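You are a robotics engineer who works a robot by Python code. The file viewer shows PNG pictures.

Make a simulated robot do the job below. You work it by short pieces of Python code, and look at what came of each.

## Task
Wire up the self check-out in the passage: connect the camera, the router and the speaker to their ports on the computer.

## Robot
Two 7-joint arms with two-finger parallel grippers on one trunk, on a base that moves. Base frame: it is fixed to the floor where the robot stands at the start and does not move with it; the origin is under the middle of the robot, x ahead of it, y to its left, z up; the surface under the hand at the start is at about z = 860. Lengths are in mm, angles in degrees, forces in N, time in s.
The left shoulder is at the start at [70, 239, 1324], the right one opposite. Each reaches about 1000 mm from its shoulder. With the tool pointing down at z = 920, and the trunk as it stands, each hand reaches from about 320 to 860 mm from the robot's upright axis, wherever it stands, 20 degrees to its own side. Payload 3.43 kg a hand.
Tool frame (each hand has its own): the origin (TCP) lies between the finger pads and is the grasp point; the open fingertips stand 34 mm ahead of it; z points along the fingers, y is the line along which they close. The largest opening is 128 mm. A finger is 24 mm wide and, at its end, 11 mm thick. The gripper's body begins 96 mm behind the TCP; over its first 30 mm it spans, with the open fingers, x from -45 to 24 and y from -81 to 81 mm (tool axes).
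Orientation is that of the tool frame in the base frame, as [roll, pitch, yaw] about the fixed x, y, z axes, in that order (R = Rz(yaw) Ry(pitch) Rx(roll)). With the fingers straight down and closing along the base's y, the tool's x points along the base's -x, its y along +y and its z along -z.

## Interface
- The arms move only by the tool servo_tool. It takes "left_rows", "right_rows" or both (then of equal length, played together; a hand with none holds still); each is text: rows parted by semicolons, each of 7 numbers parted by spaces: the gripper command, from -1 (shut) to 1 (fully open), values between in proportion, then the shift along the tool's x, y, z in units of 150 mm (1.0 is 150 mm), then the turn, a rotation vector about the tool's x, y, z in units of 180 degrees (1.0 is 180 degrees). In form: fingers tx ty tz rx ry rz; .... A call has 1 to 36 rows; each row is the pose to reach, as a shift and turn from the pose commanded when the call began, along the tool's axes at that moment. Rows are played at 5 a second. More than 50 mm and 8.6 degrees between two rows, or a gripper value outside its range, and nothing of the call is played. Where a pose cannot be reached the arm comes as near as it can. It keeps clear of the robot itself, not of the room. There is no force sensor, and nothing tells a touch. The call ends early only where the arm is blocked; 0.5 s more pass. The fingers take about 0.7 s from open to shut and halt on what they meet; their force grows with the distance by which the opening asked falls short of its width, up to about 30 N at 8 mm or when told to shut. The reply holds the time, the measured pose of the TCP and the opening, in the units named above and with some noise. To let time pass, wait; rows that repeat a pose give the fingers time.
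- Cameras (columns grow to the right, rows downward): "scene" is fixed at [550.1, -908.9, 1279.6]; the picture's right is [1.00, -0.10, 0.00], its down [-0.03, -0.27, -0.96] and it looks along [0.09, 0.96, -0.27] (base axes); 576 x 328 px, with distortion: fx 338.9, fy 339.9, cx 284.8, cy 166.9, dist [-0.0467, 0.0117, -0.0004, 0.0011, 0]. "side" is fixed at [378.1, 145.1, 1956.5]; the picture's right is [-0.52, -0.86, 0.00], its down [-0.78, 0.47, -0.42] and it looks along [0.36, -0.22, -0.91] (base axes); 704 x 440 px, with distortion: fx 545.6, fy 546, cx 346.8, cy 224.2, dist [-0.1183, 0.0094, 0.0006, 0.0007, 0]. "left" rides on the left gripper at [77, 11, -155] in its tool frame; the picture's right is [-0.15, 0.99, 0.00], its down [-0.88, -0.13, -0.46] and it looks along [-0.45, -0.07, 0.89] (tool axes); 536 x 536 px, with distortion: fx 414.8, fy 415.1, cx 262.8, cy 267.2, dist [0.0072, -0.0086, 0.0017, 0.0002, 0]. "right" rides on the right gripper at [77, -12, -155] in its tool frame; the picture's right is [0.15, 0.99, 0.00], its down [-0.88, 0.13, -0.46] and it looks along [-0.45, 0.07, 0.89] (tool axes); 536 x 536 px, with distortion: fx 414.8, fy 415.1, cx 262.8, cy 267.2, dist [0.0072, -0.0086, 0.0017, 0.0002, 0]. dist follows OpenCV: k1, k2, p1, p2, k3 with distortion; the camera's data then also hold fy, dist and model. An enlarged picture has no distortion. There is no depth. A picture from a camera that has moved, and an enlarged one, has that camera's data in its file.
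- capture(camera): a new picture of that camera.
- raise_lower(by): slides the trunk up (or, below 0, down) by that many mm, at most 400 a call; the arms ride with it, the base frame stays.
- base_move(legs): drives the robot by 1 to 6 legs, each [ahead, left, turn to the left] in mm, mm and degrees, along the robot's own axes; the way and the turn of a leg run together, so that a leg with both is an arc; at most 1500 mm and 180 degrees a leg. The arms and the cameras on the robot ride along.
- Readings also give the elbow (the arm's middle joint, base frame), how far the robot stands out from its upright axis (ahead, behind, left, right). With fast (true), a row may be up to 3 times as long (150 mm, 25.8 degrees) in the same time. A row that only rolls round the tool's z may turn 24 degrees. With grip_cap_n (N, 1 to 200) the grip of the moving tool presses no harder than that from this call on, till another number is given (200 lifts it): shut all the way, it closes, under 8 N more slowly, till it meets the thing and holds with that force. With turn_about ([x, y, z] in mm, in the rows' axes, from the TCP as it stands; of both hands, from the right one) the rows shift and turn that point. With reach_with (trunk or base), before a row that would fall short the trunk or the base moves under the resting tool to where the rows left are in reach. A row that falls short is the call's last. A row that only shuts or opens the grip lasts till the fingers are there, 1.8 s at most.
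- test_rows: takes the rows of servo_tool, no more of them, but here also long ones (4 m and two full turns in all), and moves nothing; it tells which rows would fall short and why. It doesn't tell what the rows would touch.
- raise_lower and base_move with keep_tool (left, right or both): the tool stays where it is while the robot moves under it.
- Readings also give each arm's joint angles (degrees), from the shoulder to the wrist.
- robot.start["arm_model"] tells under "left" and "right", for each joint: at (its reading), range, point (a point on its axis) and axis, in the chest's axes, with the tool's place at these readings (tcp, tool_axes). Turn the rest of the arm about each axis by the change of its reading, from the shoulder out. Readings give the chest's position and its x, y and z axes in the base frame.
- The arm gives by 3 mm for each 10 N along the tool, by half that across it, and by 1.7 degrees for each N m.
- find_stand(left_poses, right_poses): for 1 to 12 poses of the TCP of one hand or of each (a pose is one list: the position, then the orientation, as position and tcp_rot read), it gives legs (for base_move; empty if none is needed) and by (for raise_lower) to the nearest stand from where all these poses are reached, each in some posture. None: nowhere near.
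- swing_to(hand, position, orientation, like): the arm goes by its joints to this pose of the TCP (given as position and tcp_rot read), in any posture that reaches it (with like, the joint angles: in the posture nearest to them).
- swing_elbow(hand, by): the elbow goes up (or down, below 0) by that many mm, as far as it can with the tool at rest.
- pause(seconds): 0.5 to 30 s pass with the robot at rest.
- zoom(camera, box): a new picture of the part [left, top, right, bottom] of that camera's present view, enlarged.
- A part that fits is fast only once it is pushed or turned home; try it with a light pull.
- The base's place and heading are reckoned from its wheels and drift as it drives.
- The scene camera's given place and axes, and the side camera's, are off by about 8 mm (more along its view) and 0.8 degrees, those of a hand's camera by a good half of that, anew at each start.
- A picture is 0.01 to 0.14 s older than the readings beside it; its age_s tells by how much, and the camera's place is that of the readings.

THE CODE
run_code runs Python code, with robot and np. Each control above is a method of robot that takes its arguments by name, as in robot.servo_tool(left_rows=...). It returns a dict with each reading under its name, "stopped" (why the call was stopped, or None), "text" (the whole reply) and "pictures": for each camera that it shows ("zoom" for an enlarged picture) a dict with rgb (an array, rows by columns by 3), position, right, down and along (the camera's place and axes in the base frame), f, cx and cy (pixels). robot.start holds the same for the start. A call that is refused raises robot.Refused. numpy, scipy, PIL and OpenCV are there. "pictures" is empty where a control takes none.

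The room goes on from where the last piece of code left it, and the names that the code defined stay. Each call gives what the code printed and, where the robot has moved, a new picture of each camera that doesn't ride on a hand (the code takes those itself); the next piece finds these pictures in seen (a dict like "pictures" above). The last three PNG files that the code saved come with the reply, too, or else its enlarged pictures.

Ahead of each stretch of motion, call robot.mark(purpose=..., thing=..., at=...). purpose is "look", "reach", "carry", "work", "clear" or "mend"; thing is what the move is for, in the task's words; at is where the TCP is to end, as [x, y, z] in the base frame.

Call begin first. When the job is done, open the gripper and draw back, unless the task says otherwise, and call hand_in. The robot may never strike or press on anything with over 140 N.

Request:
begin()

```text
The code runs in /workdir/runs/start0.
time: 0.0
left_position: [358.0, 48.8, 1333.1]
left_tcp_rot: [-180.0, 0.1, -180.0]
left_width: 127.8
left_joint angles: [167.1, 10.4, -132.6, 124.6, -20.1, 55.7, -122.3]
left_elbow: [185.5, 293.1, 1731.2]
right_position: [372.5, -238.8, 1331.9]
right_tcp_rot: [179.8, 0.0, -179.9]
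right_width: 128.0
right_joint angles: [102.5, 47.1, -55.2, 130.8, -51.9, 115.0, -84.8]
right_elbow: [368.9, -535.5, 1407.0]
trunk travel left (down, up): [-804.0, 136.0]
robot x, y, heading: [-1.9, -0.1, -0.1]
stands out: [458.0, 299.0, 374.0, 619.0]
chest position: [3.1, -2.0, 1323.3]
chest axes: [[1.0, 0.0, -0.0029], [0.0, 1.0, 0.001], [0.0029, -0.001, 1.0]]
at 0 s; pictures: scene, side
```

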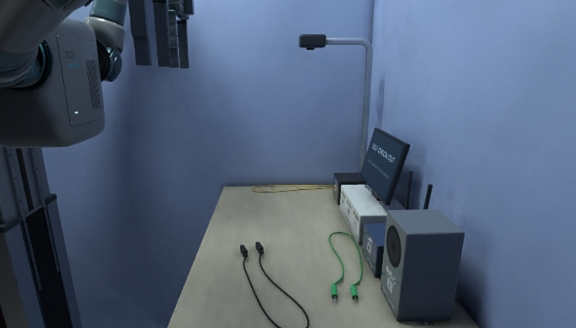

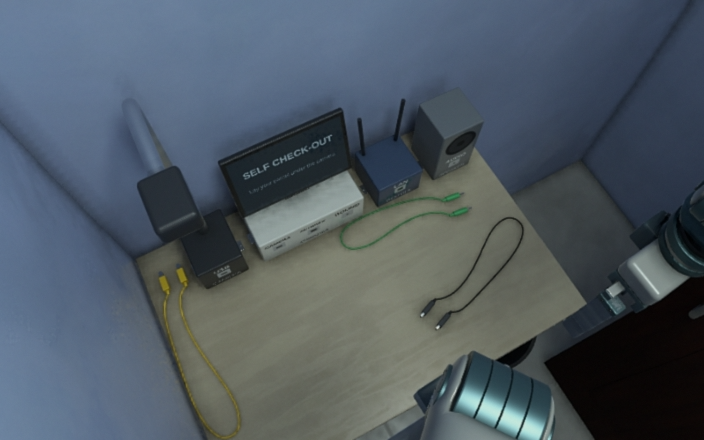

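```python
import numpy as np, cv2, json
from PIL import Image
print(robot.start.keys())
print(json.dumps(robot.start['arm_model'],default=str)[:3000])
def save(p,name):
    Image.fromarray(p['rgb']).save(name)
for k,v in robot.start['pictures'].items():
    print(k,{a:b for a,b in v.items() if a!='rgb'})
z1=robot.zoom(camera='side',box=[235,170,385,270])['pictures']['zoom']; save(z1,'z1.png')
z2=robot.zoom(camera='side',box=[350,120,500,240])['pictures']['zoom']; save(z2,'z2.png')
z3=robot.zoom(camera='side',box=[140,220,270,320])['pictures']['zoom']; save(z3,'z3.png')
print({a:b for a,b in z1.items() if a!='rgb'}, z1['rgb'].shape)
```

```text
dict_keys(['stopped', 'text', 'time', 'left_position', 'left_tcp_rot', 'left_width', 'left_joint angles', 'left_elbow', 'right_position', 'right_tcp_rot', 'right_width', 'right_joint angles', 'right_elbow', 'trunk travel left (down, up)', 'robot x, y, heading', 'stands out', 'chest position', 'chest axes', 'pictures', 'arm_model'])
{"left": {"at": [167.11, 10.43, -132.62, 124.57, -20.14, 55.67, -122.28], "range": [[-66.0, 170.0], [-23.0, 147.0], [-147.0, 147.0], [2.0, 144.0], [-164.0, 164.0], [-115.0, 115.0], [-172.0, 172.0]], "point": [[66.2, 164.7, 0.4], [66.2, 240.8, 0.3], [94.1, 264.2, 123.6], [181.5, 295.2, 410.6], [248.1, 211.3, 375.8], [350.0, 51.3, 247.7], [350.3, 51.1, 192.7]], "axis": [[0.0, -1.0, 0.001], [-0.9754, 0.0002, 0.2203], [-0.2167, -0.182, -0.9591], [0.6908, 0.6656, -0.2824], [-0.4451, 0.6992, 0.5595], [0.8447, 0.5352, 0.0031], [-0.0056, 0.003, 1.0]], "slides": [false, false, false, false, false, false, false], "tcp": [351.3, 50.6, 11.7], "tool_axes": [[-1.0, -0.0013, -0.0056], [-0.0013, 1.0, -0.003], [0.0056, -0.003, -1.0]]}, "right": {"at": [102.5, 47.12, -55.24, 130.82, -51.92, 115.03, -84.79], "range": [[-66.0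, 170.0], [-23.0, 147.0], [-147.0, 147.0], [2.0, 144.0], [-164.0, 164.0], [-115.0, 115.0], [-172.0, 172.0]], "point": [[66.2, -161.9, 0.7], [66.2, -238.1, 0.8], [151.5, -332.2, 20.1], [365.7, -533.7, 87.5], [382.9, -442.6, 151.3], [363.7, -236.0, 248.0], [364.0, -236.0, 193.0]], "axis": [[0.0, -1.0, 0.001], [0.2192, -0.001, -0.9757], [0.6639, -0.7326, 0.1499], [-0.5877, -0.3872, 0.7105], [-0.084, 0.9025, 0.4224], [-0.9959, -0.0904, -0.0049], [0.005, -0.0003, -1.0]], "slides": [false, false, false, false, false, false, false], "tcp": [364.9, -236.1, 12.0], "tool_axes": [[-1.0, 0.0003, -0.005], [0.0003, 1.0, -0.0003], [0.005, -0.0003, -1.0]]}}
scene {'position': array([ 550.1, -908.9, 1279.6]), 'right': array([ 0.9951, -0.0986,  0.    ]), 'down': array([-0.027 , -0.2728, -0.9617]), 'along': array([ 0.0948,  0.957 , -0.2741]), 'f': 338.9, 'cx': 284.8, 'cy': 166.9, 'fy': 339.9, 'dist': array([-0.0467,  0.0117, -0.0004,  0.0011,  0.    ]), 'model': 'radial', 'age_s': 0.103}
right {'position': array([ 294.1, -250.5, 1486.7]), 'right': array([-0.1466,  0.9892,  0.0033]), 'down': array([0.8808, 0.129 , 0.4556]), 'along': array([ 0.4503,  0.0697, -0.8901]), 'f': 414.8, 'cx': 262.8, 'cy': 267.2, 'fy': 415.1, 'dist': array([ 0.0072, -0.0086,  0.0017,  0.0002,  0.    ]), 'model': 'radial', 'age_s': 0.126}
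left {'position': array([ 280.5,   58.9, 1490.4]), 'right': array([ 1.453e-01,  9.894e-01, -2.000e-04]), 'down': array([ 0.8804, -0.1292,  0.4564]), 'along': array([ 0.4515, -0.0665, -0.8898]), 'f': 414.8, 'cx': 262.8, 'cy': 267.2, 'fy': 415.1, 'dist': array([ 0.0072, -0.0086,  0.0017,  0.0002,  0.    ]), 'model': 'radial', 'age_s': 0.118}
side {'position': array([ 378.1,  145.1, 1956.5]), 'right': array([-0.5171, -0.8559,  0.    ]), 'down': array([-0.7783,  0.4702, -0.4161]), 'along': array([ 0.3561, -0.2151, -0.9093]), 'f': 545.6, 'cx': 346.8, 'cy': 224.2, 'fy': 546.0, 'dist': array([-0.1183,  0.0094,  0.0006,  0.0007,  0.    ]), 'model': 'radial', 'age_s': 0.116}
{'position': array([ 378.1,  145.1, 1956.5]), 'right': array([-0.5171, -0.8559,  0.    ]), 'down': array([-0.7783,  0.4702, -0.4161]), 'along': array([ 0.3561, -0.2151, -0.9093]), 'f': 2396.6, 'cx': 515.2, 'cy': 239.3, 'age_s': 0.116} (442, 704, 3)
at 0 s; pictures: z1.png, z2.png, z3.png
```

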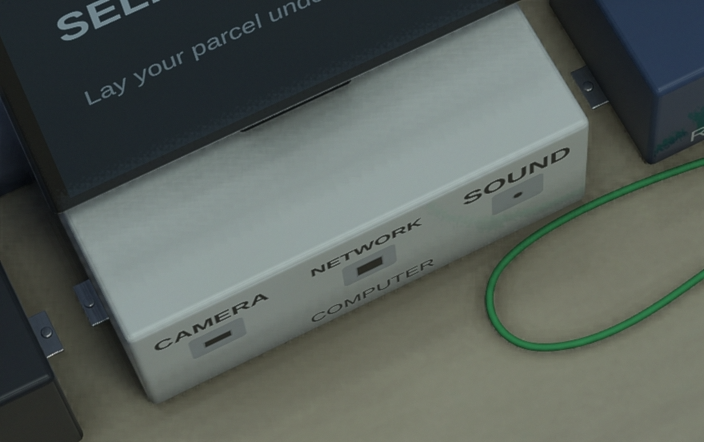

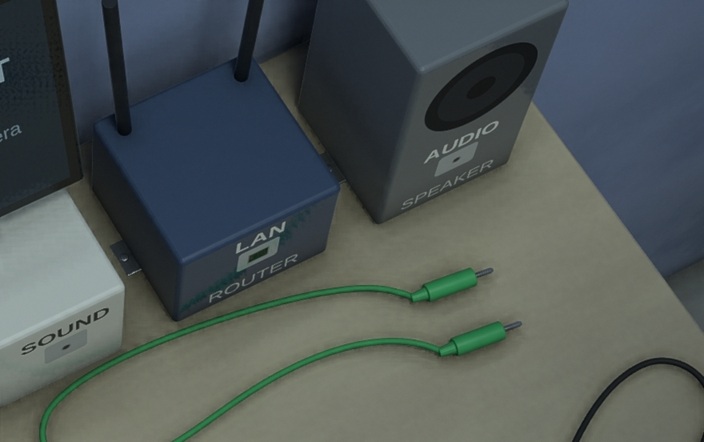

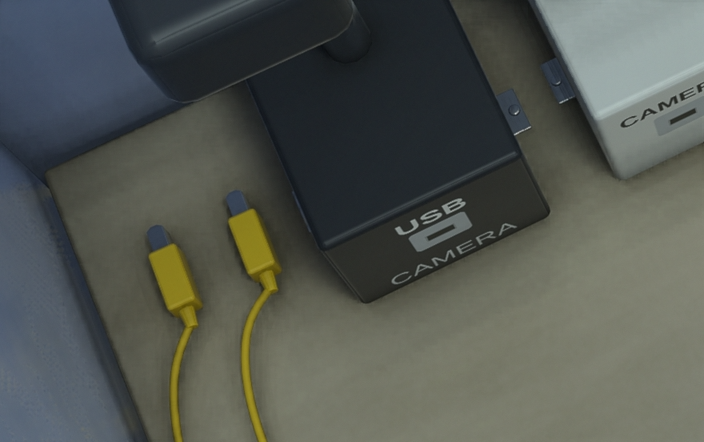

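```python
z4=robot.zoom(camera='side',box=[400,280,480,340])['pictures']['zoom']; save(z4,'z4.png')
l0=robot.capture(camera='left')['pictures']['left']; save(l0,'l0.png')
r0=robot.capture(camera='right')['pictures']['right']; save(r0,'r0.png')
```

```text
at 0 s; pictures: z4.png, l0.png, r0.png
```

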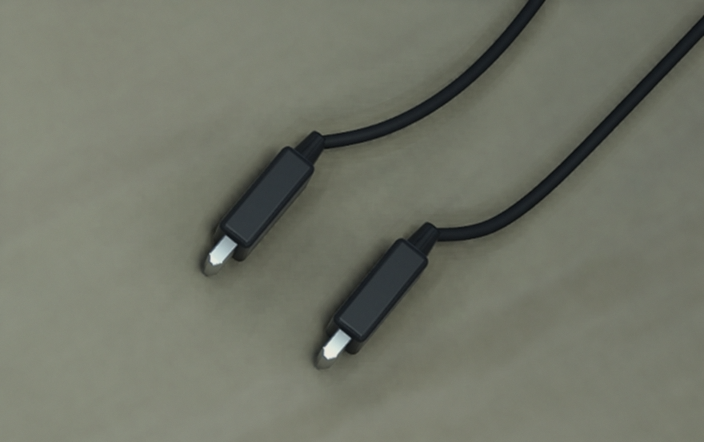

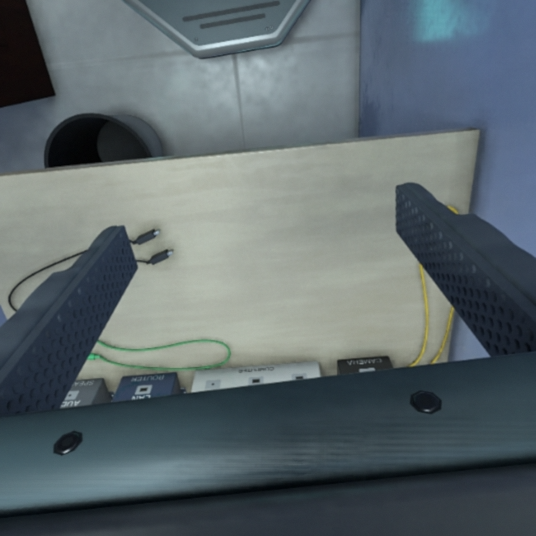

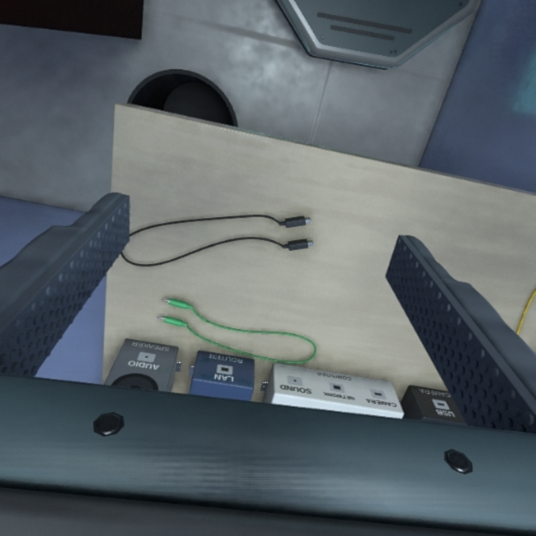

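```python
a=robot.zoom(camera='right',box=[265,195,335,265])['pictures']['zoom']; save(a,'a.png')
b=robot.zoom(camera='side',box=[150,255,200,305])['pictures']['zoom']; save(b,'b.png')
c=robot.zoom(camera='scene',box=[225,230,280,275])['pictures']['zoom']; save(c,'c.png')
print(a['f'],b['f'],c['f'],a['rgb'].shape,b['rgb'].shape,c['rgb'].shape)
```

```text
3178.2 4710.2 2431.4 (536, 536, 3) (442, 704, 3) (326, 576, 3)
at 0 s; pictures: a.png, b.png, c.png
```

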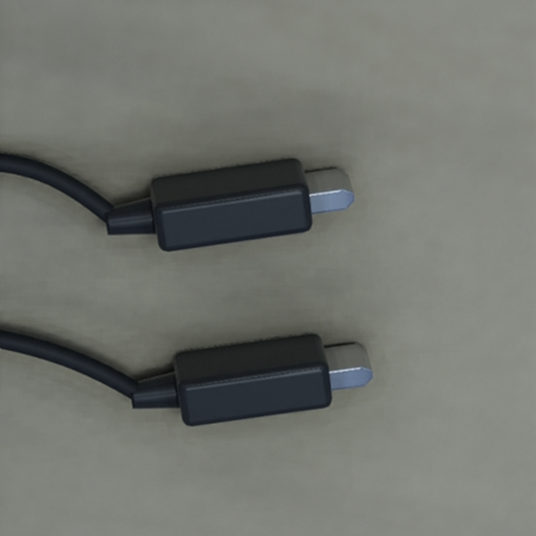

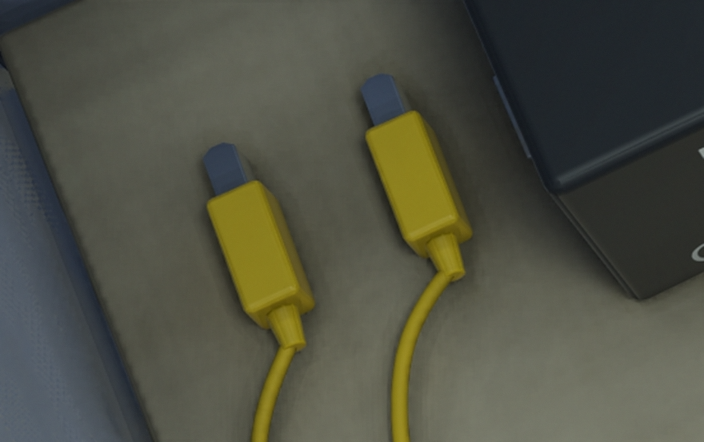

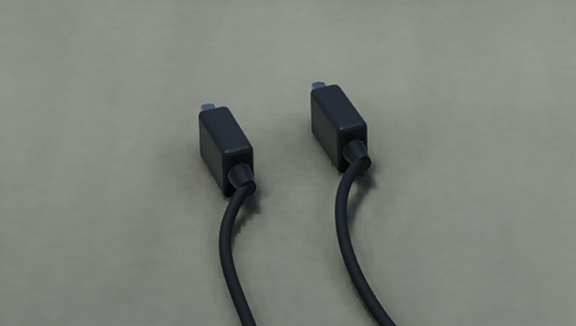

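```python
def ray(p,u,v):
    fx=p['f']; fy=p.get('fy',fx)
    if 'dist' in p and p.get('dist') is not None:
        K=np.array([[fx,0,p['cx']],[0,fy,p['cy']],[0,0,1]])
        x,y=cv2.undistortPoints(np.array([[[u,v]]],float),K,np.array(p['dist'],float))[0,0]
    else:
        x=(u-p['cx'])/fx; y=(v-p['cy'])/fy
    d=x*np.array(p['right'])+y*np.array(p['down'])+np.array(p['along'])
    return np.array(p['position'],float), d/np.linalg.norm(d)
def onz(p,u,v,z):
    o,d=ray(p,u,v); return o+d*(z-o[2])/d[2]
def tri(obs):
    A=np.zeros((3,3)); b=np.zeros(3); rs=[]
    for p,u,v in obs:
        o,d=ray(p,u,v); M=np.eye(3)-np.outer(d,d); A+=M; b+=M@o; rs.append((o,M))
    X=np.linalg.solve(A,b)
    return X,[round(float(np.linalg.norm(M@(X-o))),1) for o,M in rs]
def proj(p,X):
    X=np.array(X,float)-p['position']
    c=np.array([X@p['right'],X@p['down'],X@p['along']])
    fx=p['f']; fy=p.get('fy',fx)
    K=np.array([[fx,0,p['cx']],[0,fy,p['cy']],[0,0,1]])
    D=np.array(p['dist'],float) if p.get('dist') is not None else np.zeros(5)
    return cv2.projectPoints(c[None,None],np.zeros(3),np.zeros(3),K,D)[0][0,0]
np.set_printoptions(precision=1,suppress=True,linewidth=150)
S0=robot.start['pictures']['side']; C0=robot.start['pictures']['scene']
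print('black tip1',tri([(a,354,190),(z4,208,268),(c,208,104)]))
print('black tip2',tri([(a,372,364),(z4,320,362),(c,318,83)]))
print('black tip1',tri([(a,354,190),(z4,320,362),(c,208,104)]))
print('black tip2',tri([(a,372,364),(z4,208,268),(c,318,83)]))
for n,(u,v) in dict(tl=(137,258),tr=(465,130),br=(586,303),bl=(350,440)).items(): print(n,onz(S0,u,v,860))
d=robot.zoom(camera='right',box=[265,355,405,425])['pictures']['zoom']; save(d,'d.png')
e=robot.zoom(camera='right',box=[105,290,265,410])['pictures']['zoom']; save(e,'e.png')
f=robot.zoom(camera='right',box=[395,375,475,435])['pictures']['zoom']; save(f,'f.png')
```

```text
black tip1 (array([ 527.6, -135.9,  858.4]), [10.9, 21.9, 11.3])
black tip2 (array([ 537. , -138. ,  871.6]), [14.6, 28.3, 18.4])
black tip1 (array([ 513.5, -142.5,  864.1]), [4.6, 5.0, 3.5])
black tip2 (array([ 551.8, -130.9,  863.9]), [4.7, 4.9, 3.4])
tl [975.6 321.  860. ]
tr [ 874.2 -489.2  860. ]
br [ 387.7 -453.9  860. ]
bl [418.6 113.7 860. ]
at 0 s; pictures: d.png, e.png, f.png
```

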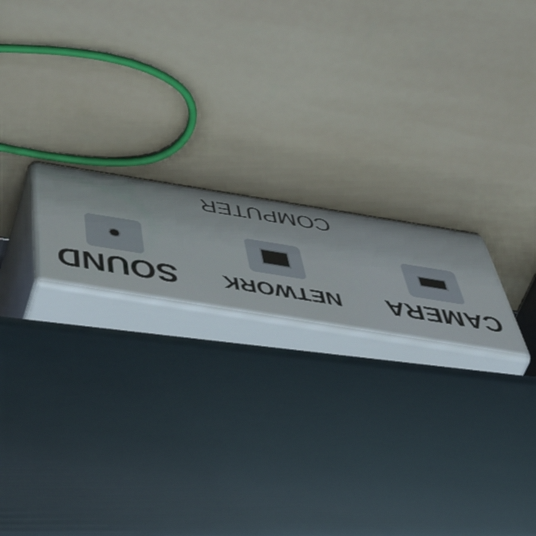

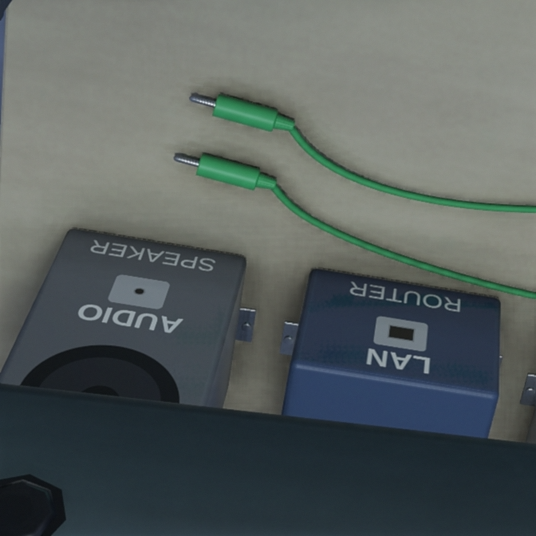

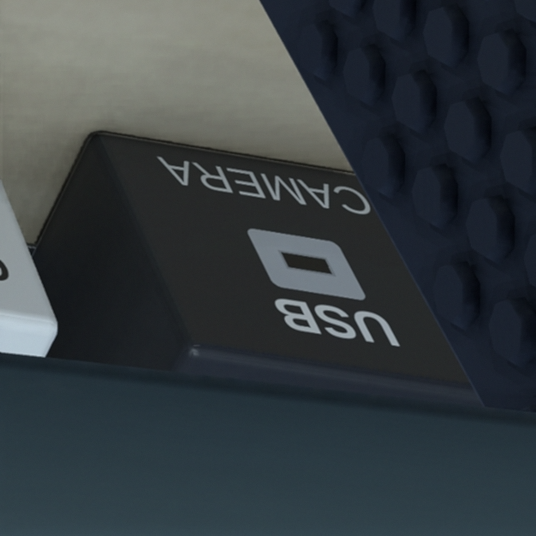

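```python
P={}
P['c_cam']=tri([(z1,218,338),(d,432,283)])
P['c_net']=tri([(z1,369,265),(d,274,258)])
P['c_snd']=tri([(z1,517,195),(d,114,232)])
P['router']=tri([(z2,258,254),(e,401,333)])
P['speaker']=tri([(z2,456,159),(e,139,291)])
P['camera']=tri([(z3,440,233),(f,306,263)])
P['g1tip']=tri([(z2,522,324),(e,190,97)])
P['g2tip']=tri([(z2,493,270),(e,174,157)])
for k,v in P.items(): print(k,v)
for n,(u,v) in dict(y1tip=(218,146),y1back=(285,312),y2tip=(378,76),y2back=(441,240)).items(): print(n,onz(b,u,v,872))
print('corner',onz(z3,45,172,860),onz(z3,140,440,860))
print('cam base',onz(z3,365,302,860),onz(z3,549,214,860))
print('table', onz(l0,479,130,860),onz(l0,447,360,860),onz(l0,0,176,860),onz(r0,115,104,860),onz(r0,103,380,860))
g=robot.zoom(camera='scene',box=[320,160,480,325])['pictures']['zoom']; save(g,'g.png')
h=robot.zoom(camera='scene',box=[240,165,350,205])['pictures']['zoom']; save(h,'h.png')
i=robot.zoom(camera='side',box=[100,80,260,300])['pictures']['zoom']; save(i,'i.png')
```

```text
c_cam (array([816.6,  44.1, 909. ]), [0.5, 0.5])
c_net (array([812.3, -35.3, 908.9]), [0.8, 0.8])
c_snd (array([ 806.9, -114.6,  909.7]), [1.1, 1.1])
router (array([ 799. , -243.9,  911. ]), [1.9, 1.9])
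speaker (array([ 791.3, -383.2,  910.7]), [2.6, 2.6])
camera (array([824.4, 169.1, 907.6]), [0.4, 0.4])
g1tip (array([ 689.7, -367. ,  876.8]), [2.1, 2.1])
g2tip (array([ 729.2, -374.5,  875.2]), [2.3, 2.3])
y1tip [914.3 287.5 872. ]
y1back [866.8 290.3 872. ]
y2tip [910.9 246.8 872. ]
y2back [864.1 250.9 872. ]
corner [974.6 324.3 860. ] [824.2 336.8 860. ]
cam base [831.2 216.9 860. ] [825.5 120.2 860. ]
table [423.3 356.6 860. ] [849.8 333.3 860. ] [ 385.8 -364.2  860. ] [ 385.3 -445.8  860. ] [ 902.2 -475.5  860. ]
at 0 s; pictures: g.png, h.png, i.png
```

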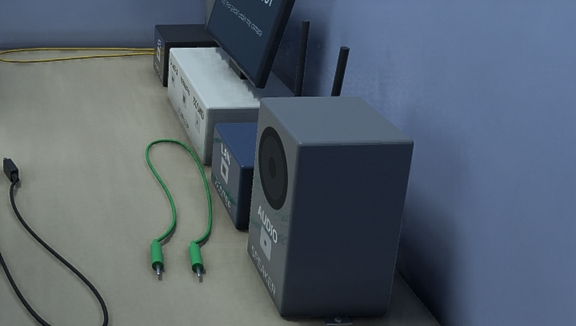

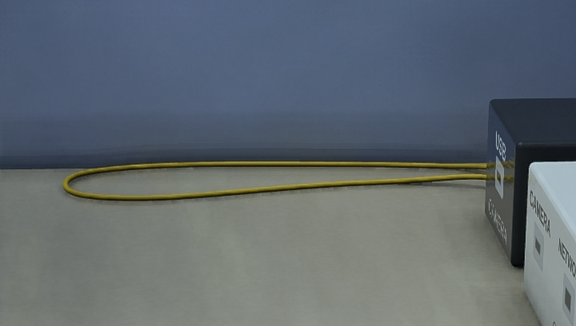

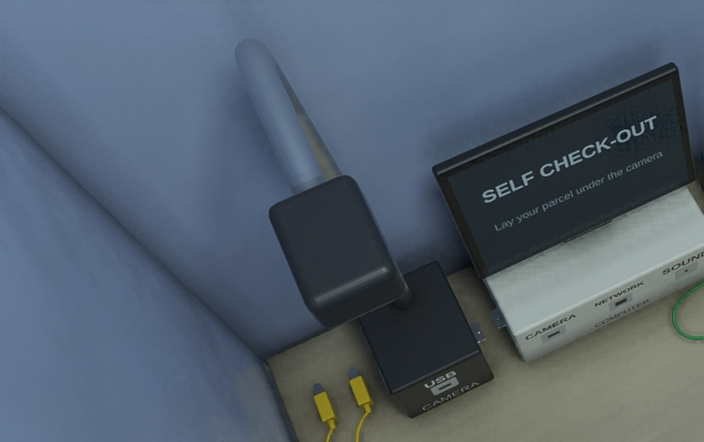

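```python
j=robot.zoom(camera='scene',box=[90,0,230,90])['pictures']['zoom']; save(j,'j.png')
k=robot.zoom(camera='side',box=[520,170,704,360])['pictures']['zoom']; save(k,'k.png')
m=robot.zoom(camera='side',box=[380,300,620,440])['pictures']['zoom']; save(m,'m.png')
print('pole base',onz(z3,348,45,935),'cam top corners',onz(z3,325,250,935),onz(z3,519,155,935))
print('head',tri([(S0,168,200),(C0,313,38)]))
print('pole top',tri([(S0,130,103),(C0,368,42)]))
print('screen tl',tri([(S0,219,162),(C0,375,128)]),'tr',tri([(S0,342,108),(C0,409,145)]))
print('speaker top', tri([(z2,420,72),(g,260,98)]), tri([(S0,483,122),(g,299,144)]))
print('cabinet',onz(r0,143,38,0),onz(r0,0,27,0),onz(l0,55,96,0),onz(S0,545,372,0),onz(S0,600,440,0))
print('base front',onz(l0,200,57,200),onz(l0,280,45,200),onz(r0,315,60,200),onz(r0,390,67,200))
print('left wall floor',onz(l0,360,10,0),onz(l0,358,135,0))
print('right wall',onz(S0,582,160,0),onz(S0,635,235,0),onz(S0,515,195,0))
for uv in [(166,295),(165,320),(175,360),(195,405),(215,437),(238,425),(232,395),(205,355),(185,320),(183,288)]: print(onz(S0,*uv,864))
```

```text
pole base [920.1 165.  935. ] cam top corners [832.1 217.1 935. ] [828.1 120.7 935. ]
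head (array([ 744.7,  176.6, 1375.6]), [0.5, 0.5])
pole top (array([ 916. ,  165.2, 1366. ]), [1.7, 1.7])
screen tl (array([ 928.2,   80.8, 1113.5]), [4.7, 4.7]) tr (array([ 916.8, -170.2, 1114.1]), [2.4, 2.4])
speaker top (array([ 801.4, -341.9, 1027.1]), [1.2, 1.2]) (array([ 795.4, -437.3, 1026.7]), [0.2, 0.2])
cabinet [ 301.3 -624.5    0. ] [  334.9 -1064.1     0. ] [ 301.1 -644.5    0. ] [ 278.6 -624.8    0. ] [ -14.8 -644.4    0. ]
base front [ 261.  -114.8  200. ] [264.1 108.7 200. ] [ 284.5 -101.1  200. ] [270.9 110.  200. ]
left wall floor [203.1 370.9   0. ] [574.5 349.3   0. ]
right wall [  882.9 -1334.4     0. ] [  501.2 -1290.2     0. ] [ 901.1 -974.4    0. ]
[862.8 298.1 864. ]
[814.2 321.9 864. ]
[727.8 338.  864. ]
[627.5 340.7 864. ]
[554.  333.2 864. ]
[551.6 284.5 864. ]
[608.  268.7 864. ]
[706.1 280.4 864. ]
[792.8 285.3 864. ]
[858.3 260.1 864. ]
at 0 s; pictures: j.png, k.png, m.png
```

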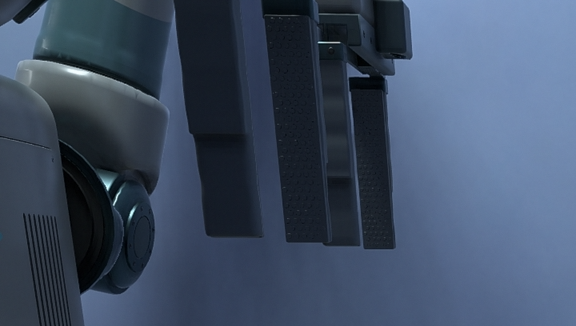

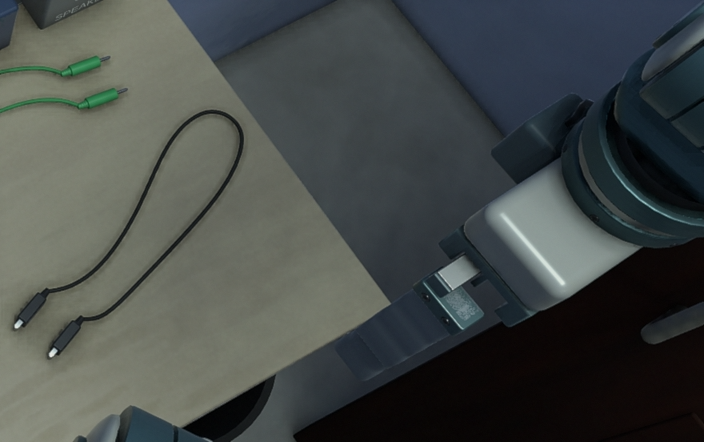

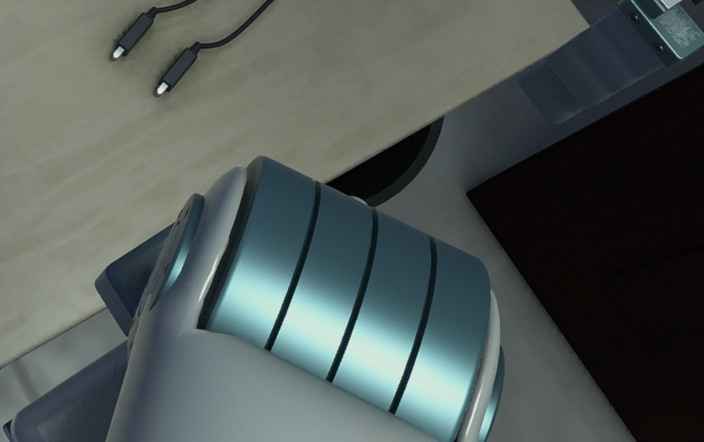

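```python
from scipy.spatial.transform import Rotation as Rot
from scipy.optimize import least_squares
print('bin rim near',tri([(r0,176,69),(l0,92,114)]))
for zz in (250,300,350):
    print(zz,[onz(r0,*uv,zz)[:2] for uv in [(128,103),(150,76),(180,69),(215,85),(237,124)]],[onz(l0,*uv,zz)[:2] for uv in [(44,165),(60,124),(95,114),(140,120),(163,155)]], [onz(m,*uv,zz)[:2] for uv in [(443,118),(425,175),(375,206)]])
print('base corners',tri([(r0,315,60),(l0,200,57)]),tri([(r0,390,67),(l0,280,45)]))
AM=robot.start['arm_model']
def fk(hand,q):
    M=AM[hand]; T=np.eye(4); pts=[]
    for i in range(7):
        ax=np.array(M['axis'][i]); ax=ax/np.linalg.norm(ax); p=np.array(M['point'][i])
        pts.append(T[:3,:3]@p+T[:3,3])
        R=Rot.from_rotvec(ax*np.radians(q[i]-M['at'][i])).as_matrix()
        A=np.eye(4); A[:3,:3]=R; A[:3,3]=p-R@p; T=T@A
    R0=np.array(M['tool_axes']).T
    return T[:3,:3]@np.array(M['tcp'])+T[:3,3], T[:3,:3]@R0, np.array(pts)
def ik(hand,pos,R,q0,chest,w=0.02,elbow=None):
    lo,hi=np.array(AM[hand]['range']).T
    def f(q):
        p,Rq,pts=fk(hand,q)
        r=[p+chest-pos, 300*Rot.from_matrix(Rq@R.T).as_rotvec(), w*(q-q0)]
        if elbow is not None: r.append(0.01*(pts[3]+chest-elbow))
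        return np.concatenate(r)
    s=least_squares(f,np.clip(q0,lo+1,hi-1),bounds=(lo,hi))
    p,Rq,pts=fk(hand,s.x)
    return s.x,np.linalg.norm(s.fun[:6]),pts+chest
YAW=-3.4
def toolR(yaw,lean=0,roll=0):
    # plug points along heading 'yaw'; lean>0: hand leans back toward the lead; roll>0: hand leans to the plug's right (-Y)
    R0=np.diag([-1.,1,-1])
    return (Rot.from_euler('z',yaw,degrees=True)*Rot.from_euler('x',roll,degrees=True)*Rot.from_euler('y',-lean,degrees=True)).as_matrix()@R0
print(toolR(0,30,0)[:,2],toolR(0,0,30)[:,2])
def family(hand,pos,R,chest,n=40):
    rng=np.random.default_rng(0); lo,hi=np.array(AM[hand]['range']).T; out=[]
    for t in range(n):
        q,err,pts=ik(hand,pos,R,lo+(hi-lo)*rng.uniform(.1,.9,7),chest,w=0.002)
        if err<1: out.append((q,pts))
    out.sort(key=lambda o:o[1][3][2]); return out
chest=np.array([100,-250,1323.])
for nm,tip,R in [('y1',[880,289,865],toolR(YAW,30,15)),('blk',[515,-165,870],toolR(86,0,0)),('cam',[790,171,900],toolR(YAW,20,0))]:
    print(nm)
    for q,pts in family('left',np.array(tip)-34*R[:,2],R,chest,25): print('  ',q,pts[3],pts[5])
```

```text
bin rim near (array([ 367.9, -498.4,  106.4]), [0.7, 0.7])
250 [array([ 466.2, -600.1]), array([ 388.4, -541.3]), array([ 359.3, -462. ]), array([ 385. , -365.1]), array([ 477.4, -293.5])] [array([ 475.7, -629.7]), array([ 370.8, -539.9]), array([ 359.4, -432.2]), array([ 393.6, -311. ]), array([ 498.8, -271.2])] [array([ 394.9, -573.7]), array([ 355.6, -515.5]), array([ 357.7, -446.5])]
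300 [array([ 459.2, -586. ]), array([ 384.5, -529.6]), array([ 356.7, -453.4]), array([ 381.3, -360.5]), array([ 470. , -291.8])] [array([ 467.8, -601.9]), array([ 367.1, -515.7]), array([ 356.2, -412.4]), array([ 389. , -296.1]), array([ 490. , -257.9])] [array([ 394.4, -552.6]), array([ 356.2, -496.1]), array([ 358.3, -429.1])]
350 [array([ 452.2, -571.9]), array([ 380.7, -517.8]), array([ 354. , -444.9]), array([ 377.6, -355.8]), array([ 462.5, -290. ])] [array([ 459.9, -574.1]), array([ 363.5, -491.6]), array([ 353. , -392.6]), array([ 384.5, -281.2]), array([ 481.2, -244.6])] [array([ 393.9, -531.6]), array([ 356.9, -476.8]), array([ 358.9, -411.8])]
base corners (array([ 273.4, -107.4,  257.2]), [11.5, 11.5]) (array([267.6, 108.5, 204.9]), [3.4, 3.4])
[ 0.5  0.  -0.9] [ 0.   0.5 -0.9]
y1
   [ 36.1  17.1  13.7  69.6   4.7 -75.5 -26.9] [ 432.2  124.  1013.4] [ 741.7  236.5 1090.9]
   [ 35.3  20.8   7.6  69.6   9.2 -75.  -22.1] [ 424.1  146.5 1017. ] [ 741.7  236.5 1090.9]
   [ 40.6   6.6  32.4  69.6  -9.2 -75.  -41.7] [ 463.6   57.3 1020.5] [ 741.7  236.5 1090.9]
   [ 35.1  23.5   3.1  69.6  12.4 -74.3 -18.7] [ 419.   162.6 1021.4] [ 741.7  236.5 1090.9]
   [  35.    26.5   -2.1   69.6 -164.    73.4  165.2] [ 414.   180.6 1028.1] [ 741.6  236.6 1090.8]
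   [  35.    26.9   -2.8   69.6 -163.6   73.3  165.6] [ 413.5  182.7 1029. ] [ 741.6  236.6 1090.8]
   [  35.2   28.7   -6.    69.6 -161.4   72.6  168. ] [ 411.   193.4 1034.2] [ 741.6  236.6 1090.8]
   [ 35.4  30.   -8.3  69.6  20.1 -72.  -10.4] [ 409.5  200.6 1038.1] [ 741.7  236.5 1090.9]
   [ 60.5  -7.8  76.4  69.6 -37.4 -62.4 -72.2] [ 543.7  -36.2 1120.1] [ 741.7  236.6 1090.9]
   [ 48.2  47.4 -51.7  69.6  41.8 -58.8  13.4] [ 410.2  288.9 1133.1] [ 741.7  236.5 1090.9]
   [  59.    51.1  -73.5   69.6 -130.9   51.7 -158.1] [ 422.7  304.5 1180.6] [ 741.6  236.6 1090.9]
   [ 78.4  -6.8 109.7  69.6 -53.9 -46.3 -91.5] [ 584.5  -29.9 1227.6] [ 741.7  236.6 1090.9]
   [ 84.   -4.2 120.9  69.6 121.2  39.8  82.2] [ 591.6  -12.8 1263.2] [ 741.6  236.5 1090.8]
   [  81.2   50.  -115.1   69.6 -119.4   37.2 -143.6] [ 458.5  300.2 1264.6] [ 741.7  236.6 1090.9]
   [ 85.9  -3.  124.7  69.6 119.6  37.5  80. ] [ 593.1   -5.2 1274.9] [ 741.6  236.5 1090.8]
   [  86.    -2.9  125.    69.6  -60.5  -37.3 -100.1] [ 593.2   -4.6 1275.8] [ 741.7  236.6 1090.9]
   [ 87.3  -2.  127.8  69.6 118.3  35.5  78.2] [ 593.9    1.6 1284.3] [ 741.6  236.5 1090.8]
   [ 87.6  -1.7 128.5  69.6 118.   35.1  77.8] [ 594.1    3.3 1286.4] [ 741.6  236.5 1090.8]
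   [ 89.8   0.2 133.5  69.6 116.1  31.8  74.8] [ 594.5   15.7 1300.6] [ 741.6  236.5 1090.8]
   [  94.9   41.6 -147.    69.6   68.2  -22.6   50.2] [ 499.2  262.3 1325.3] [ 741.7  236.5 1090.8]
   [  94.9    6.3  147.    69.6  -68.3  -22.6 -114.2] [ 590.8   55.8 1333.7] [ 741.7  236.6 1090.9]
   [ 94.9   6.4 147.   69.6 111.7  22.6  65.8] [ 590.8   55.8 1333.7] [ 741.6  236.5 1090.8]
blk
   [  38.2   23.9  -61.   124.1   50.2 -115.   164.7] [ 428.7  137.9 1016.6] [ 515. -165. 1140.]
   [  38.2   23.9  -61.   124.1   50.2 -115.   164.7] [ 428.7  137.9 1016.6] [ 515. -165. 1140.]
   [  38.2   23.9  -61.   124.2 -129.8  115.   -15.3] [ 428.8  138.  1016.8] [ 515.1 -165.  1140. ]
   [  47.7   27.6  -72.7  124.1   56.2 -105.8  172. ] [ 465.   161.2 1065.9] [ 515. -165. 1140.]
   [  48.9   27.9  -74.2  124.2 -123.1  104.6   -7.2] [ 469.3  163.3 1072.4] [ 515.1 -165.  1140. ]
   [  49.4   28.   -74.7  124.2 -122.9  104.2   -6.9] [ 470.8  164.  1074.7] [ 515.1 -165.  1140. ]
   [  54.1   28.9  -80.4  124.2 -120.7   99.7   -4.1] [ 486.4  169.6 1099.5] [ 515.1 -165.  1140. ]
   [  76.1   27.7 -106.8  124.2 -113.5   78.4    6.8] [ 546.6  162.  1220.5] [ 515.1 -165.  1140. ]
   [  78.8   26.9 -110.1  124.2   67.1  -75.5 -172. ] [ 552.7  157.1 1236.3] [ 515. -165. 1140.]
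   [  78.8   26.9 -110.1  124.1   67.1  -75.5 -172. ] [ 552.7  157.1 1236.3] [ 515. -165. 1140.]
   [  82.2   25.6 -114.2  124.2 -112.1   71.8    9.6] [ 559.9  149.4 1256.7] [ 515.1 -165.  1140. ]
cam
   [  31.3   16.7    8.8   90.6 -164.   104.6  168.6] [406.8 118.6 991.2] [ 697.8  176.5 1153.7]
   [  31.    19.1    6.    90.6   19.  -103.7   -8.6] [402.6 133.6 994.3] [ 697.9  176.4 1153.7]
   [  30.9   19.5    5.4   90.6 -160.4  103.6  172. ] [401.8 136.4 994.9] [ 697.8  176.5 1153.7]
   [  30.9   19.5    5.4   90.6 -160.4  103.6  172. ] [401.8 136.4 994.9] [ 697.8  176.5 1153.7]
   [  30.9   20.     4.8   90.6   20.2 -103.3   -7.4] [401.  139.7 995.8] [ 697.9  176.4 1153.7]
   [  30.8   20.5    4.2   90.6   20.9 -103.1   -6.8] [400.2 142.9 996.7] [ 697.9  176.4 1153.7]
   [  36.6    1.1   28.6   90.6   -6.3 -106.4  -32.7] [445.3  14.5 997.5] [ 697.9  176.4 1153.7]
   [  30.7   23.7    0.3   90.6   24.8 -101.6   -3. ] [ 395.2  162.9 1003.2] [ 697.8  176.4 1153.7]
   [ 35.   41.  -24.2  90.6  44.3 -88.9  15.2] [ 381.7  261.5 1068.7] [ 697.8  176.4 1153.7]
   [ 38.3  45.4 -32.6  90.6  48.9 -84.4  19.5] [ 382.4  283.2 1094.5] [ 697.8  176.4 1153.7]
   [ 49.8  53.3 -55.   90.6  58.2 -73.4  27.7] [ 390.7  318.1 1158.9] [ 697.8  176.4 1153.7]
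   [  59.    56.1  -69.9   90.6 -117.2   66.9 -148.4] [ 399.   329.  1196.9] [ 697.8  176.5 1153.7]
   [  87.4   55.6 -113.4   90.6 -106.    48.5 -139.8] [ 432.1  327.4 1298.7] [ 697.8  176.5 1153.7]
   [ 89.1 -16.8 116.1  90.6 113.5  61.2  91.8] [ 584.6 -104.8 1303.7] [ 697.8  176.4 1153.7]
   [  97.    52.1 -129.4   90.6   78.5  -40.4   43.1] [ 449.5  313.5 1337.9] [ 697.8  176.4 1153.7]
   [ 97.6 -11.4 130.4  90.6 -73.3 -49.6 -93.3] [ 590.   -69.3 1359.7] [ 697.9  176.5 1153.7]
   [ 105.9   45.6 -147.    90.6   85.   -29.5   45.8] [ 474.1  284.4 1383.3] [ 697.8  176.4 1153.7]
   [105.9  -1.9 147.   90.6 -82.1 -34.3 -98.3] [ 585.8   -5.8 1415.7] [ 697.8  176.5 1153.7]
   [105.9  -1.9 147.   90.6  97.9  34.3  81.7] [ 585.7   -5.8 1415.8] [ 697.8  176.4 1153.7]
   [105.9  -1.9 147.   90.6  97.9  34.3  81.7] [ 585.7   -5.8 1415.8] [ 697.8  176.4 1153.7]
at 0 s; pictures: none, as the robot has not moved
```

```python
def fam2(hand,tip,R,chest,n=14):
    o=family(hand,np.array(tip,float)-34*R[:,2],R,chest,n)
    for q,pts in o: print('  ',q.round(0),pts[3].round(0),pts[5].round(0))
chest=np.array([140,-30,1323.])
for nm,tip,R in [('y1',[880,289,872],toolR(YAW,35,15)),('y2',[878,249,872],toolR(YAW,30,5)),('blk',[515,-165,872],toolR(86,10,0)),('cam',[790,171,900],toolR(YAW,20,0)),('lay',[680,60,870],toolR(YAW,10,50)),('grn',[690,-335,862],toolR(-94,20,0)),('spk',[765,-381,900],toolR(YAW,20,0))]:
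    print(nm); fam2('right',tip,R,chest)
def rpy(R): return Rot.from_matrix(R).as_euler('xyz',degrees=True)
def pose(tip,R): return [float(v) for v in list(np.array(tip)-34*R[:,2])+list(rpy(R))]
try:
    r=robot.find_stand(right_poses=[pose([880,289,872],toolR(YAW,35,15)),pose([515,-165,872],toolR(86,10,0)),pose([790,171,900],toolR(YAW,20,0))]); print(r['text'])
except Exception as ex: print(ex)
```

```text
y1
y2
blk
   [  19.   29.  -39.  135. -133.  115.  158.] [ 355. -459.  968.] [ 512. -212. 1138.]
   [  19.   29.  -39.  135. -133.  115.  158.] [ 355. -459.  968.] [ 512. -212. 1138.]
   [  19.   29.  -39.  135.   47. -115.  -22.] [ 355. -459.  968.] [ 512. -212. 1138.]
   [  21.   31.  -41.  135. -131.  113.  160.] [ 363. -471.  979.] [ 512. -212. 1138.]
   [  32.   39.  -56.  135.   54. -101.  -10.] [ 406. -516. 1035.] [ 512. -212. 1138.]
   [  35.   40.  -60.  135. -125.   98.  172.] [ 417. -524. 1050.] [ 512. -212. 1138.]
   [  67.   45. -100.  135. -122.   74. -172.] [ 505. -546. 1190.] [ 512. -212. 1138.]
cam
   [ 45. -23. -45.  64.   2. -98.  53.] [ 495.  -80. 1067.] [ 698.  177. 1154.]
   [ 45. -23. -45.  64.   2. -98.  53.] [ 495.  -80. 1067.] [ 698.  177. 1154.]
   [ 50. -19. -55.  64.  15. -97.  61.] [ 524. -105. 1085.] [ 698.  177. 1154.]
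   [  61.  -14.  -75.   64. -144.   91. -105.] [ 570. -136. 1137.] [ 698.  177. 1154.]
   [ 65. -13. -81.  64.  43. -88.  78.] [ 582. -141. 1158.] [ 698.  177. 1154.]
   [  74.  -13.  -96.   64. -123.   79.  -94.] [ 602. -142. 1212.] [ 698.  177. 1154.]
   [  85.  -15. -113.   64. -107.   67.  -89.] [ 609. -127. 1275.] [ 698.  177. 1154.]
   [  97.  -23. -135.   64.   97.  -50.   93.] [ 592.  -79. 1347.] [ 698.  177. 1154.]
lay
   [  9. -23.   3. 106.  26. -99.  14.] [ 301. -102.  939.] [ 621. -141. 1041.]
   [ 23.  17. -42. 106.  51. -65.  55.] [ 390. -370.  949.] [ 621. -141. 1041.]
   [  24.   18.  -44.  106. -128.   63. -124.] [ 396. -377.  954.] [ 621. -141. 1041.]
   [  38.   27.  -65.  106. -126.   47. -109.] [ 460. -437. 1021.] [ 621. -141. 1041.]
   [ 41.  28. -70. 106.  54. -44.  74.] [ 474. -445. 1038.] [ 621. -141. 1041.]
   [ 59.  30. -95. 106.  48. -29.  94.] [ 536. -457. 1123.] [ 621. -141. 1041.]
   [  61.   30.  -97.  106. -133.   27.  -83.] [ 541. -456. 1132.] [ 621. -141. 1041.]
   [  61.   30.  -98.  106. -134.   27.  -82.] [ 543. -456. 1135.] [ 621. -141. 1041.]
   [  77.   25. -120.  106. -164.   17.  -39.] [ 592. -427. 1219.] [ 621. -141. 1041.]
grn
   [  25.  -16.   14.  103.  135.  115. -116.] [ 408. -155.  962.] [ 696. -243. 1116.]
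   [  27.  -23.   22.  103.  127.  108. -122.] [ 415. -112.  982.] [ 696. -243. 1116.]
   [  27.  -23.   22.  103.  -53. -108.   58.] [ 415. -112.  982.] [ 696. -243. 1116.]
   [  27.  -23.   22.  103.  -53. -108.   58.] [ 415. -112.  982.] [ 696. -243. 1116.]
   [  46.   36.  -59.  103.   45. -115.  145.] [ 478. -500. 1085.] [ 697. -243. 1116.]
   [  46.   36.  -59.  103.   45. -115.  145.] [ 478. -500. 1085.] [ 697. -243. 1116.]
   [  56.   40.  -74.  103. -126.  107.  -28.] [ 501. -518. 1136.] [ 696. -243. 1116.]
   [  86.   37. -118.  103. -107.   80.  -15.] [ 563. -504. 1284.] [ 696. -243. 1116.]
spk
   [  25.    3.   14.  108.    1. -113.  -11.] [ 414. -300.  949.] [ 673. -376. 1154.]
   [  25.    3.   14.  108.    1. -113.  -11.] [ 414. -299.  949.] [ 673. -376. 1154.]
   [ 35.  47. -38. 108.  45. -90.  42.] [ 403. -568. 1087.] [ 673. -375. 1154.]
   [ 48.  54. -59. 108.  51. -79.  51.] [ 420. -600. 1155.] [ 673. -375. 1154.]
   [  55.   56.  -69.  108. -127.   75. -125.] [ 429. -608. 1183.] [ 673. -375. 1154.]
   [  89.   55. -116.  108. -120.   55. -111.] [ 474. -604. 1304.] [ 673. -375. 1154.]
   [ 107.   45. -146.  108.   61.  -38.   82.] [ 516. -557. 1392.] [ 673. -375. 1154.]
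   [ 108.  -14.  147.  108.  -61.  -37. -107.] [ 615. -183. 1426.] [ 673. -375. 1154.]
   [ 108.  -14.  147.  108.  -61.  -37. -107.] [ 615. -183. 1426.] [ 673. -375. 1154.]
   [-66. 147.  17. 108.  55. -24.  99.] [ 551. -494. 1446.] [ 673. -375. 1154.]
legs: [[0.0, 0.0, 60.0]]
by: 0.0
at 0 s; pictures: scene, side
```

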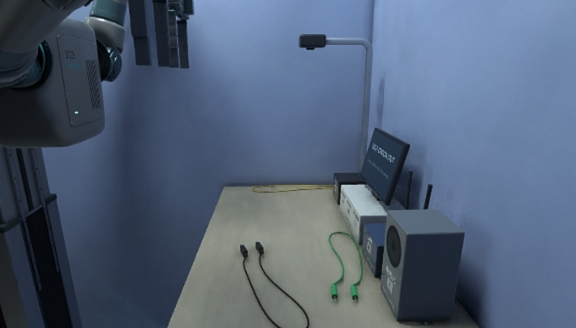

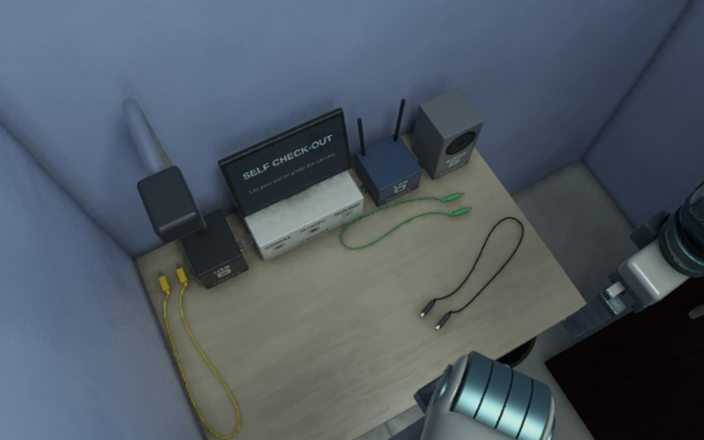

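```python
def scan(hand,tip,R,chest,q0,q3s):
    pos=np.array(tip,float)-34*R[:,2]
    lo,hi=np.array(AM[hand]['range']).T
    q=np.array(q0,float)
    for q3 in q3s:
        def f(q):
            p,Rq,pts=fk(hand,q)
            return np.concatenate([p+chest-pos,300*Rot.from_matrix(Rq@R.T).as_rotvec(),[q[2]-q3]])
        s=least_squares(f,q); q=s.x
        ok=(q>=lo).all() and (q<=hi).all() and np.linalg.norm(s.fun)<1
        print('   ',q.round(0),(fk(hand,q)[2][3]+chest).round(0),'' if ok else 'X')
chest=np.array([53,-270,1323.])
for nm,tip,R,q0 in [('blk',[515,-165,872],toolR(86,15,0),[40,25,-50,120,50,-100,150]),
                 ('lay-',[660,60,870],toolR(YAW,15,-50),[40,25,-20,90,0,-80,0]),
                 ('lay+',[660,60,870],toolR(YAW,15,50),[40,25,-20,90,50,-80,0]),
                 ('regrasp',[660,60,862],toolR(YAW,18,0),[40,25,-20,90,30,-80,0]),
                 ('cam',[795,171,900],toolR(YAW,18,0),[40,25,-20,90,30,-80,0]),
                 ('y1',[880,289,872],toolR(YAW,30,15),[40,25,-20,70,30,-80,0]),
                 ('rout',[775,-243,900],toolR(YAW,18,0),[40,25,-20,90,30,-80,0]),
                 ('grn',[690,-335,862],toolR(-94,18,0),[40,25,-20,90,30,-80,-40]),
                 ('spk',[765,-381,900],toolR(YAW,20,0),[40,25,-20,90,30,-80,40])]:
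    print(nm); scan('left',tip,R,chest,q0,[30,0,-30,-60,-90,-120])
```

```text
blk
    [ 19. -62.  30. 113. -75. -84.  52.] [ 216. -401. 1131.] X
    [   9.  -39.    0.  113.  -59. -111.   64.] [ 206. -300. 1001.] X
    [  19.   -5.  -30.  113.  -13. -138.  107.] [285. -84. 931.] X
    [  40.   16.  -60.  113.   40. -129.  157.] [ 401.   62. 1012.] X
    [  64.   22.  -90.  113.   63. -106.  177.] [ 487.  103. 1144.] X
    [  88.   16. -120.  113.   77.  -78.  187.] [ 538.   62. 1293.] X
lay-
    [  26.   13.   30.   79.   53. -115.   -8.] [325.  84. 964.] 
    [ 20.  34.   0.  79.  83. -89.   2.] [ 270.  211. 1001.] 
    [ 26.  51. -30.  79. 106. -67.   1.] [ 268.  293. 1081.] 
    [ 41.  60. -60.  79. 124. -54.  -7.] [ 289.  326. 1151.] 
    [ 59.  62. -90.  79. 143. -45. -17.] [ 317.  334. 1206.] 
    [  78.   60. -120.   79.  166.  -40.  -33.] [ 352.  326. 1257.] X
lay+
    [ 22. -38.  30.  99. -78. -59. -32.] [ 274. -281. 1011.] X
    [ 15. -15.   0.  99. -61. -87. -22.] [ 257. -141.  932.] 
    [  22.   11.  -30.   99.  -35. -112.    1.] [302.  34. 940.] 
    [  38.   26.  -60.   99.   -3. -121.   30.] [ 376.  136. 1021.] X
    [  58.   31.  -90.   99.   24. -117.   55.] [ 445.  164. 1120.] X
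    [  78.   26. -120.   99.   46. -104.   75.] [ 504.  136. 1226.] 
regrasp
    [  27.  -13.   30.  108.  -16. -109.  -37.] [ 335. -112.  962.] 
    [  19.   15.   -0.  108.   17. -108.    2.] [288.  83. 944.] 
    [ 27.  40. -30. 108.  40. -92.  31.] [ 297.  236. 1036.] 
    [ 45.  53. -60. 108.  50. -77.  46.] [ 329.  295. 1134.] 
    [ 66.  56. -90. 108.  55. -64.  56.] [ 362.  308. 1214.] 
    [  87.   53. -120.  108.   58.  -51.   66.] [ 400.  295. 1293.] 
cam
    [  45.    3.   30.   75.  -10. -100.  -33.] [ 440.   11. 1041.] 
    [ 40.  22.  -0.  75.  22. -98.  -9.] [ 398.  131. 1039.] 
    [ 45.  39. -30.  75.  46. -86.   9.] [ 382.  226. 1099.] 
    [ 58.  48. -60.  75.  63. -72.  19.] [ 388.  271. 1173.] 
    [ 74.  51. -90.  75.  76. -59.  24.] [ 403.  283. 1243.] 
    [  91.   48. -120.   75.   90.  -45.   27.] [ 426.  271. 1311.] 
y1
    [ 48.  11.  30.  54.  -9. -68. -39.] [ 449.   69. 1067.] 
    [ 45.  24.   0.  54.  13. -67. -21.] [ 418.  145. 1068.] 
    [ 48.  36. -30.  54.  33. -61.  -6.] [ 405.  207. 1106.] 
    [ 58.  43. -60.  54.  49. -53.   6.] [ 409.  242. 1159.] 
    [ 70.  45. -90.  54.  64. -43.  15.] [ 424.  253. 1213.] 
    [  82.   43. -120.   54.   79.  -32.   21.] [ 447.  242. 1264.] 
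rout
    [ 42. -41.  30.  80. -46. -87. -18.] [ 365. -300. 1097.] X
    [ 37. -24.   0.  80. -22. -99.   1.] [ 381. -201. 1029.] X
    [  42.   -3.  -30.   80.   10. -102.   28.] [ 428.  -70. 1027.] 
    [ 56.  11. -60.  80.  38. -92.  50.] [ 483.   22. 1100.] 
    [ 74.  15. -90.  80.  59. -75.  65.] [ 524.   52. 1205.] 
    [  91.   11. -120.   80.   77.  -54.   74.] [ 546.   22. 1316.] 
grn
    [  41.  -40.   30.   74.  -32. -103. -102.] [ 362. -294. 1087.] X
    [  36.  -24.    0.   74.   -2. -109.  -81.] [ 375. -203. 1025.] X
    [  41.   -5.  -30.   74.   33. -103.  -56.] [ 419.  -84. 1021.] 
    [ 54.   8. -60.  74.  60. -86. -40.] [ 475.    2. 1084.] 
    [ 70.  12. -90.  74.  82. -66. -33.] [ 520.   31. 1181.] 
    [  87.    8. -120.   74.  108.  -45.  -36.] [ 546.    2. 1284.] 
spk
    [ 43. -50.  30.  67. -55. -76.  -3.] [ 336. -348. 1134.] X
    [ 38. -36.  -0.  67. -33. -89.  10.] [ 359. -282. 1071.] X
    [ 43. -19. -30.  67.  -2. -96.  31.] [ 414. -183. 1052.] 
    [ 56.  -6. -60.  67.  29. -91.  53.] [ 480. -102. 1102.] 
    [ 73.  -2. -90.  67.  55. -76.  70.] [ 528.  -73. 1198.] 
    [  89.   -6. -120.   67.   80.  -56.   79.] [ 542. -102. 1304.]
at 0 s; pictures: none, as the robot has not moved
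```

```python
np.set_printoptions(precision=2,suppress=True,linewidth=160)
for t in range(4):
    r=robot.capture(camera='right'); p=r['pictures']['right']
    print(p['position'],p['along'].tolist(),r.get('right_position'),r.get('right_tcp_rot'),r.get('time'))
print(r.keys()); print(r['text'])
rf1=robot.zoom(camera='right',box=[75,175,165,265])['pictures']['zoom']; save(rf1,'rf1.png')
rf2=robot.zoom(camera='right',box=[360,215,450,305])['pictures']['zoom']; save(rf2,'rf2.png')
print({k:v for k,v in rf1.items() if k!='rgb'})
```

```text
[ 294.1 -250.5 1486.7] [0.4503, 0.0697, -0.8901] None None None
[ 294.1 -250.5 1486.7] [0.4503, 0.0697, -0.8901] None None None
[ 294.1 -250.5 1486.7] [0.4503, 0.0697, -0.8901] None None None
[ 294.1 -250.5 1486.7] [0.4503, 0.0697, -0.8901] None None None
dict_keys(['stopped', 'text', 'taken', 'pictures'])
taken
{'position': array([ 294.1, -250.5, 1486.7]), 'right': array([-0.15,  0.99,  0.  ]), 'down': array([0.88, 0.13, 0.46]), 'along': array([ 0.45,  0.07, -0.89]), 'f': 2469.3, 'cx': 1117.7, 'cy': 549.1, 'age_s': 0.126}
at 0 s; pictures: rf1.png, rf2.png
```

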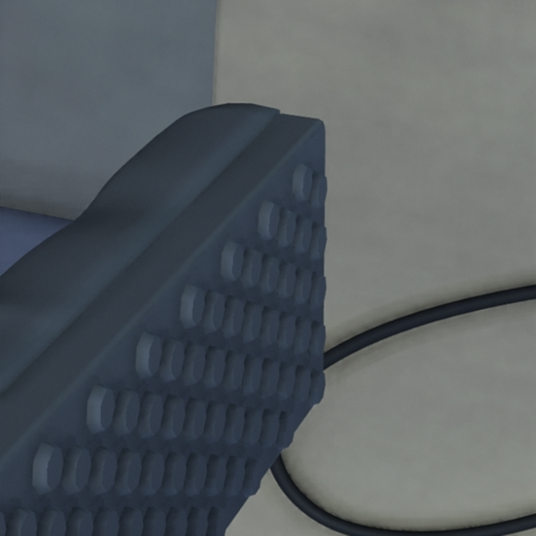

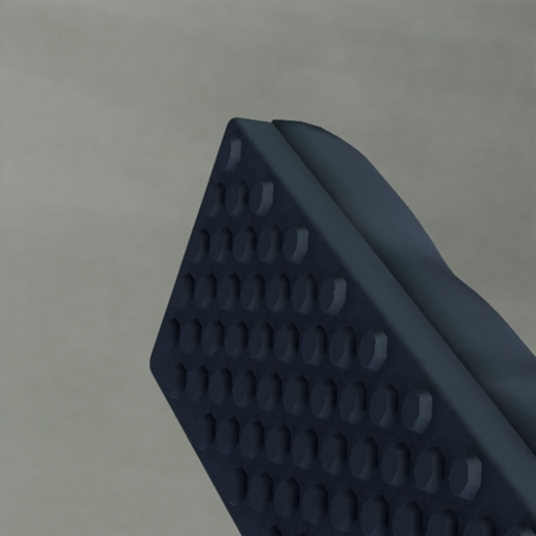

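```python
def Rm(e): return Rot.from_euler('xyz',e,degrees=True).as_matrix()
def camR(p): return np.array([p['right'],p['down'],p['along']]).T
ST=robot.start
MOUNT={}
for hnd,p in (('right',r0),('left',l0)):
    R=Rm(ST[hnd+'_tcp_rot']); t=np.array(ST[hnd+'_position'])
    MOUNT[hnd]=(R.T@(p['position']-t), R.T@camR(p))
    print(hnd,MOUNT[hnd][0],'\n',np.round(MOUNT[hnd][1].T,4).tolist())
R=Rm(ST['right_tcp_rot']); t=np.array(ST['right_position'])
for p,s in ((rf1,-1),(rf2,1)):
    for x in (12,-12): print(proj(p,t+R@np.array([x,s*64,34])))
lf1=robot.zoom(camera='left',box=[75,205,165,295])['pictures']['zoom']; save(lf1,'lf1.png')
lf2=robot.zoom(camera='left',box=[365,165,455,255])['pictures']['zoom']; save(lf2,'lf2.png')
R=Rm(ST['left_tcp_rot']); t=np.array(ST['left_position'])
for p,s in ((lf1,-1),(lf2,1)):
    for x in (12,-12): print(proj(p,t+R@np.array([x,s*64,34])))
```

```text
right [  78.42  -11.02 -154.84] 
 [[0.1449, 0.9895, 0.0002], [-0.881, 0.1291, -0.4552], [-0.4504, 0.0658, 0.8903]]
left [  77.23   10.1  -157.44] 
 [[-0.1453, 0.9894, 0.0005], [-0.8812, -0.1292, -0.4549], [-0.4499, -0.0665, 0.8906]]
[330.66 114.16]
[330.28 391.29]
[208.56  95.16]
[128.57 350.53]
[348.92 129.29]
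[427.38 383.65]
[183.67 148.51]
[183.98 424.98]
at 0 s; pictures: lf1.png, lf2.png
```

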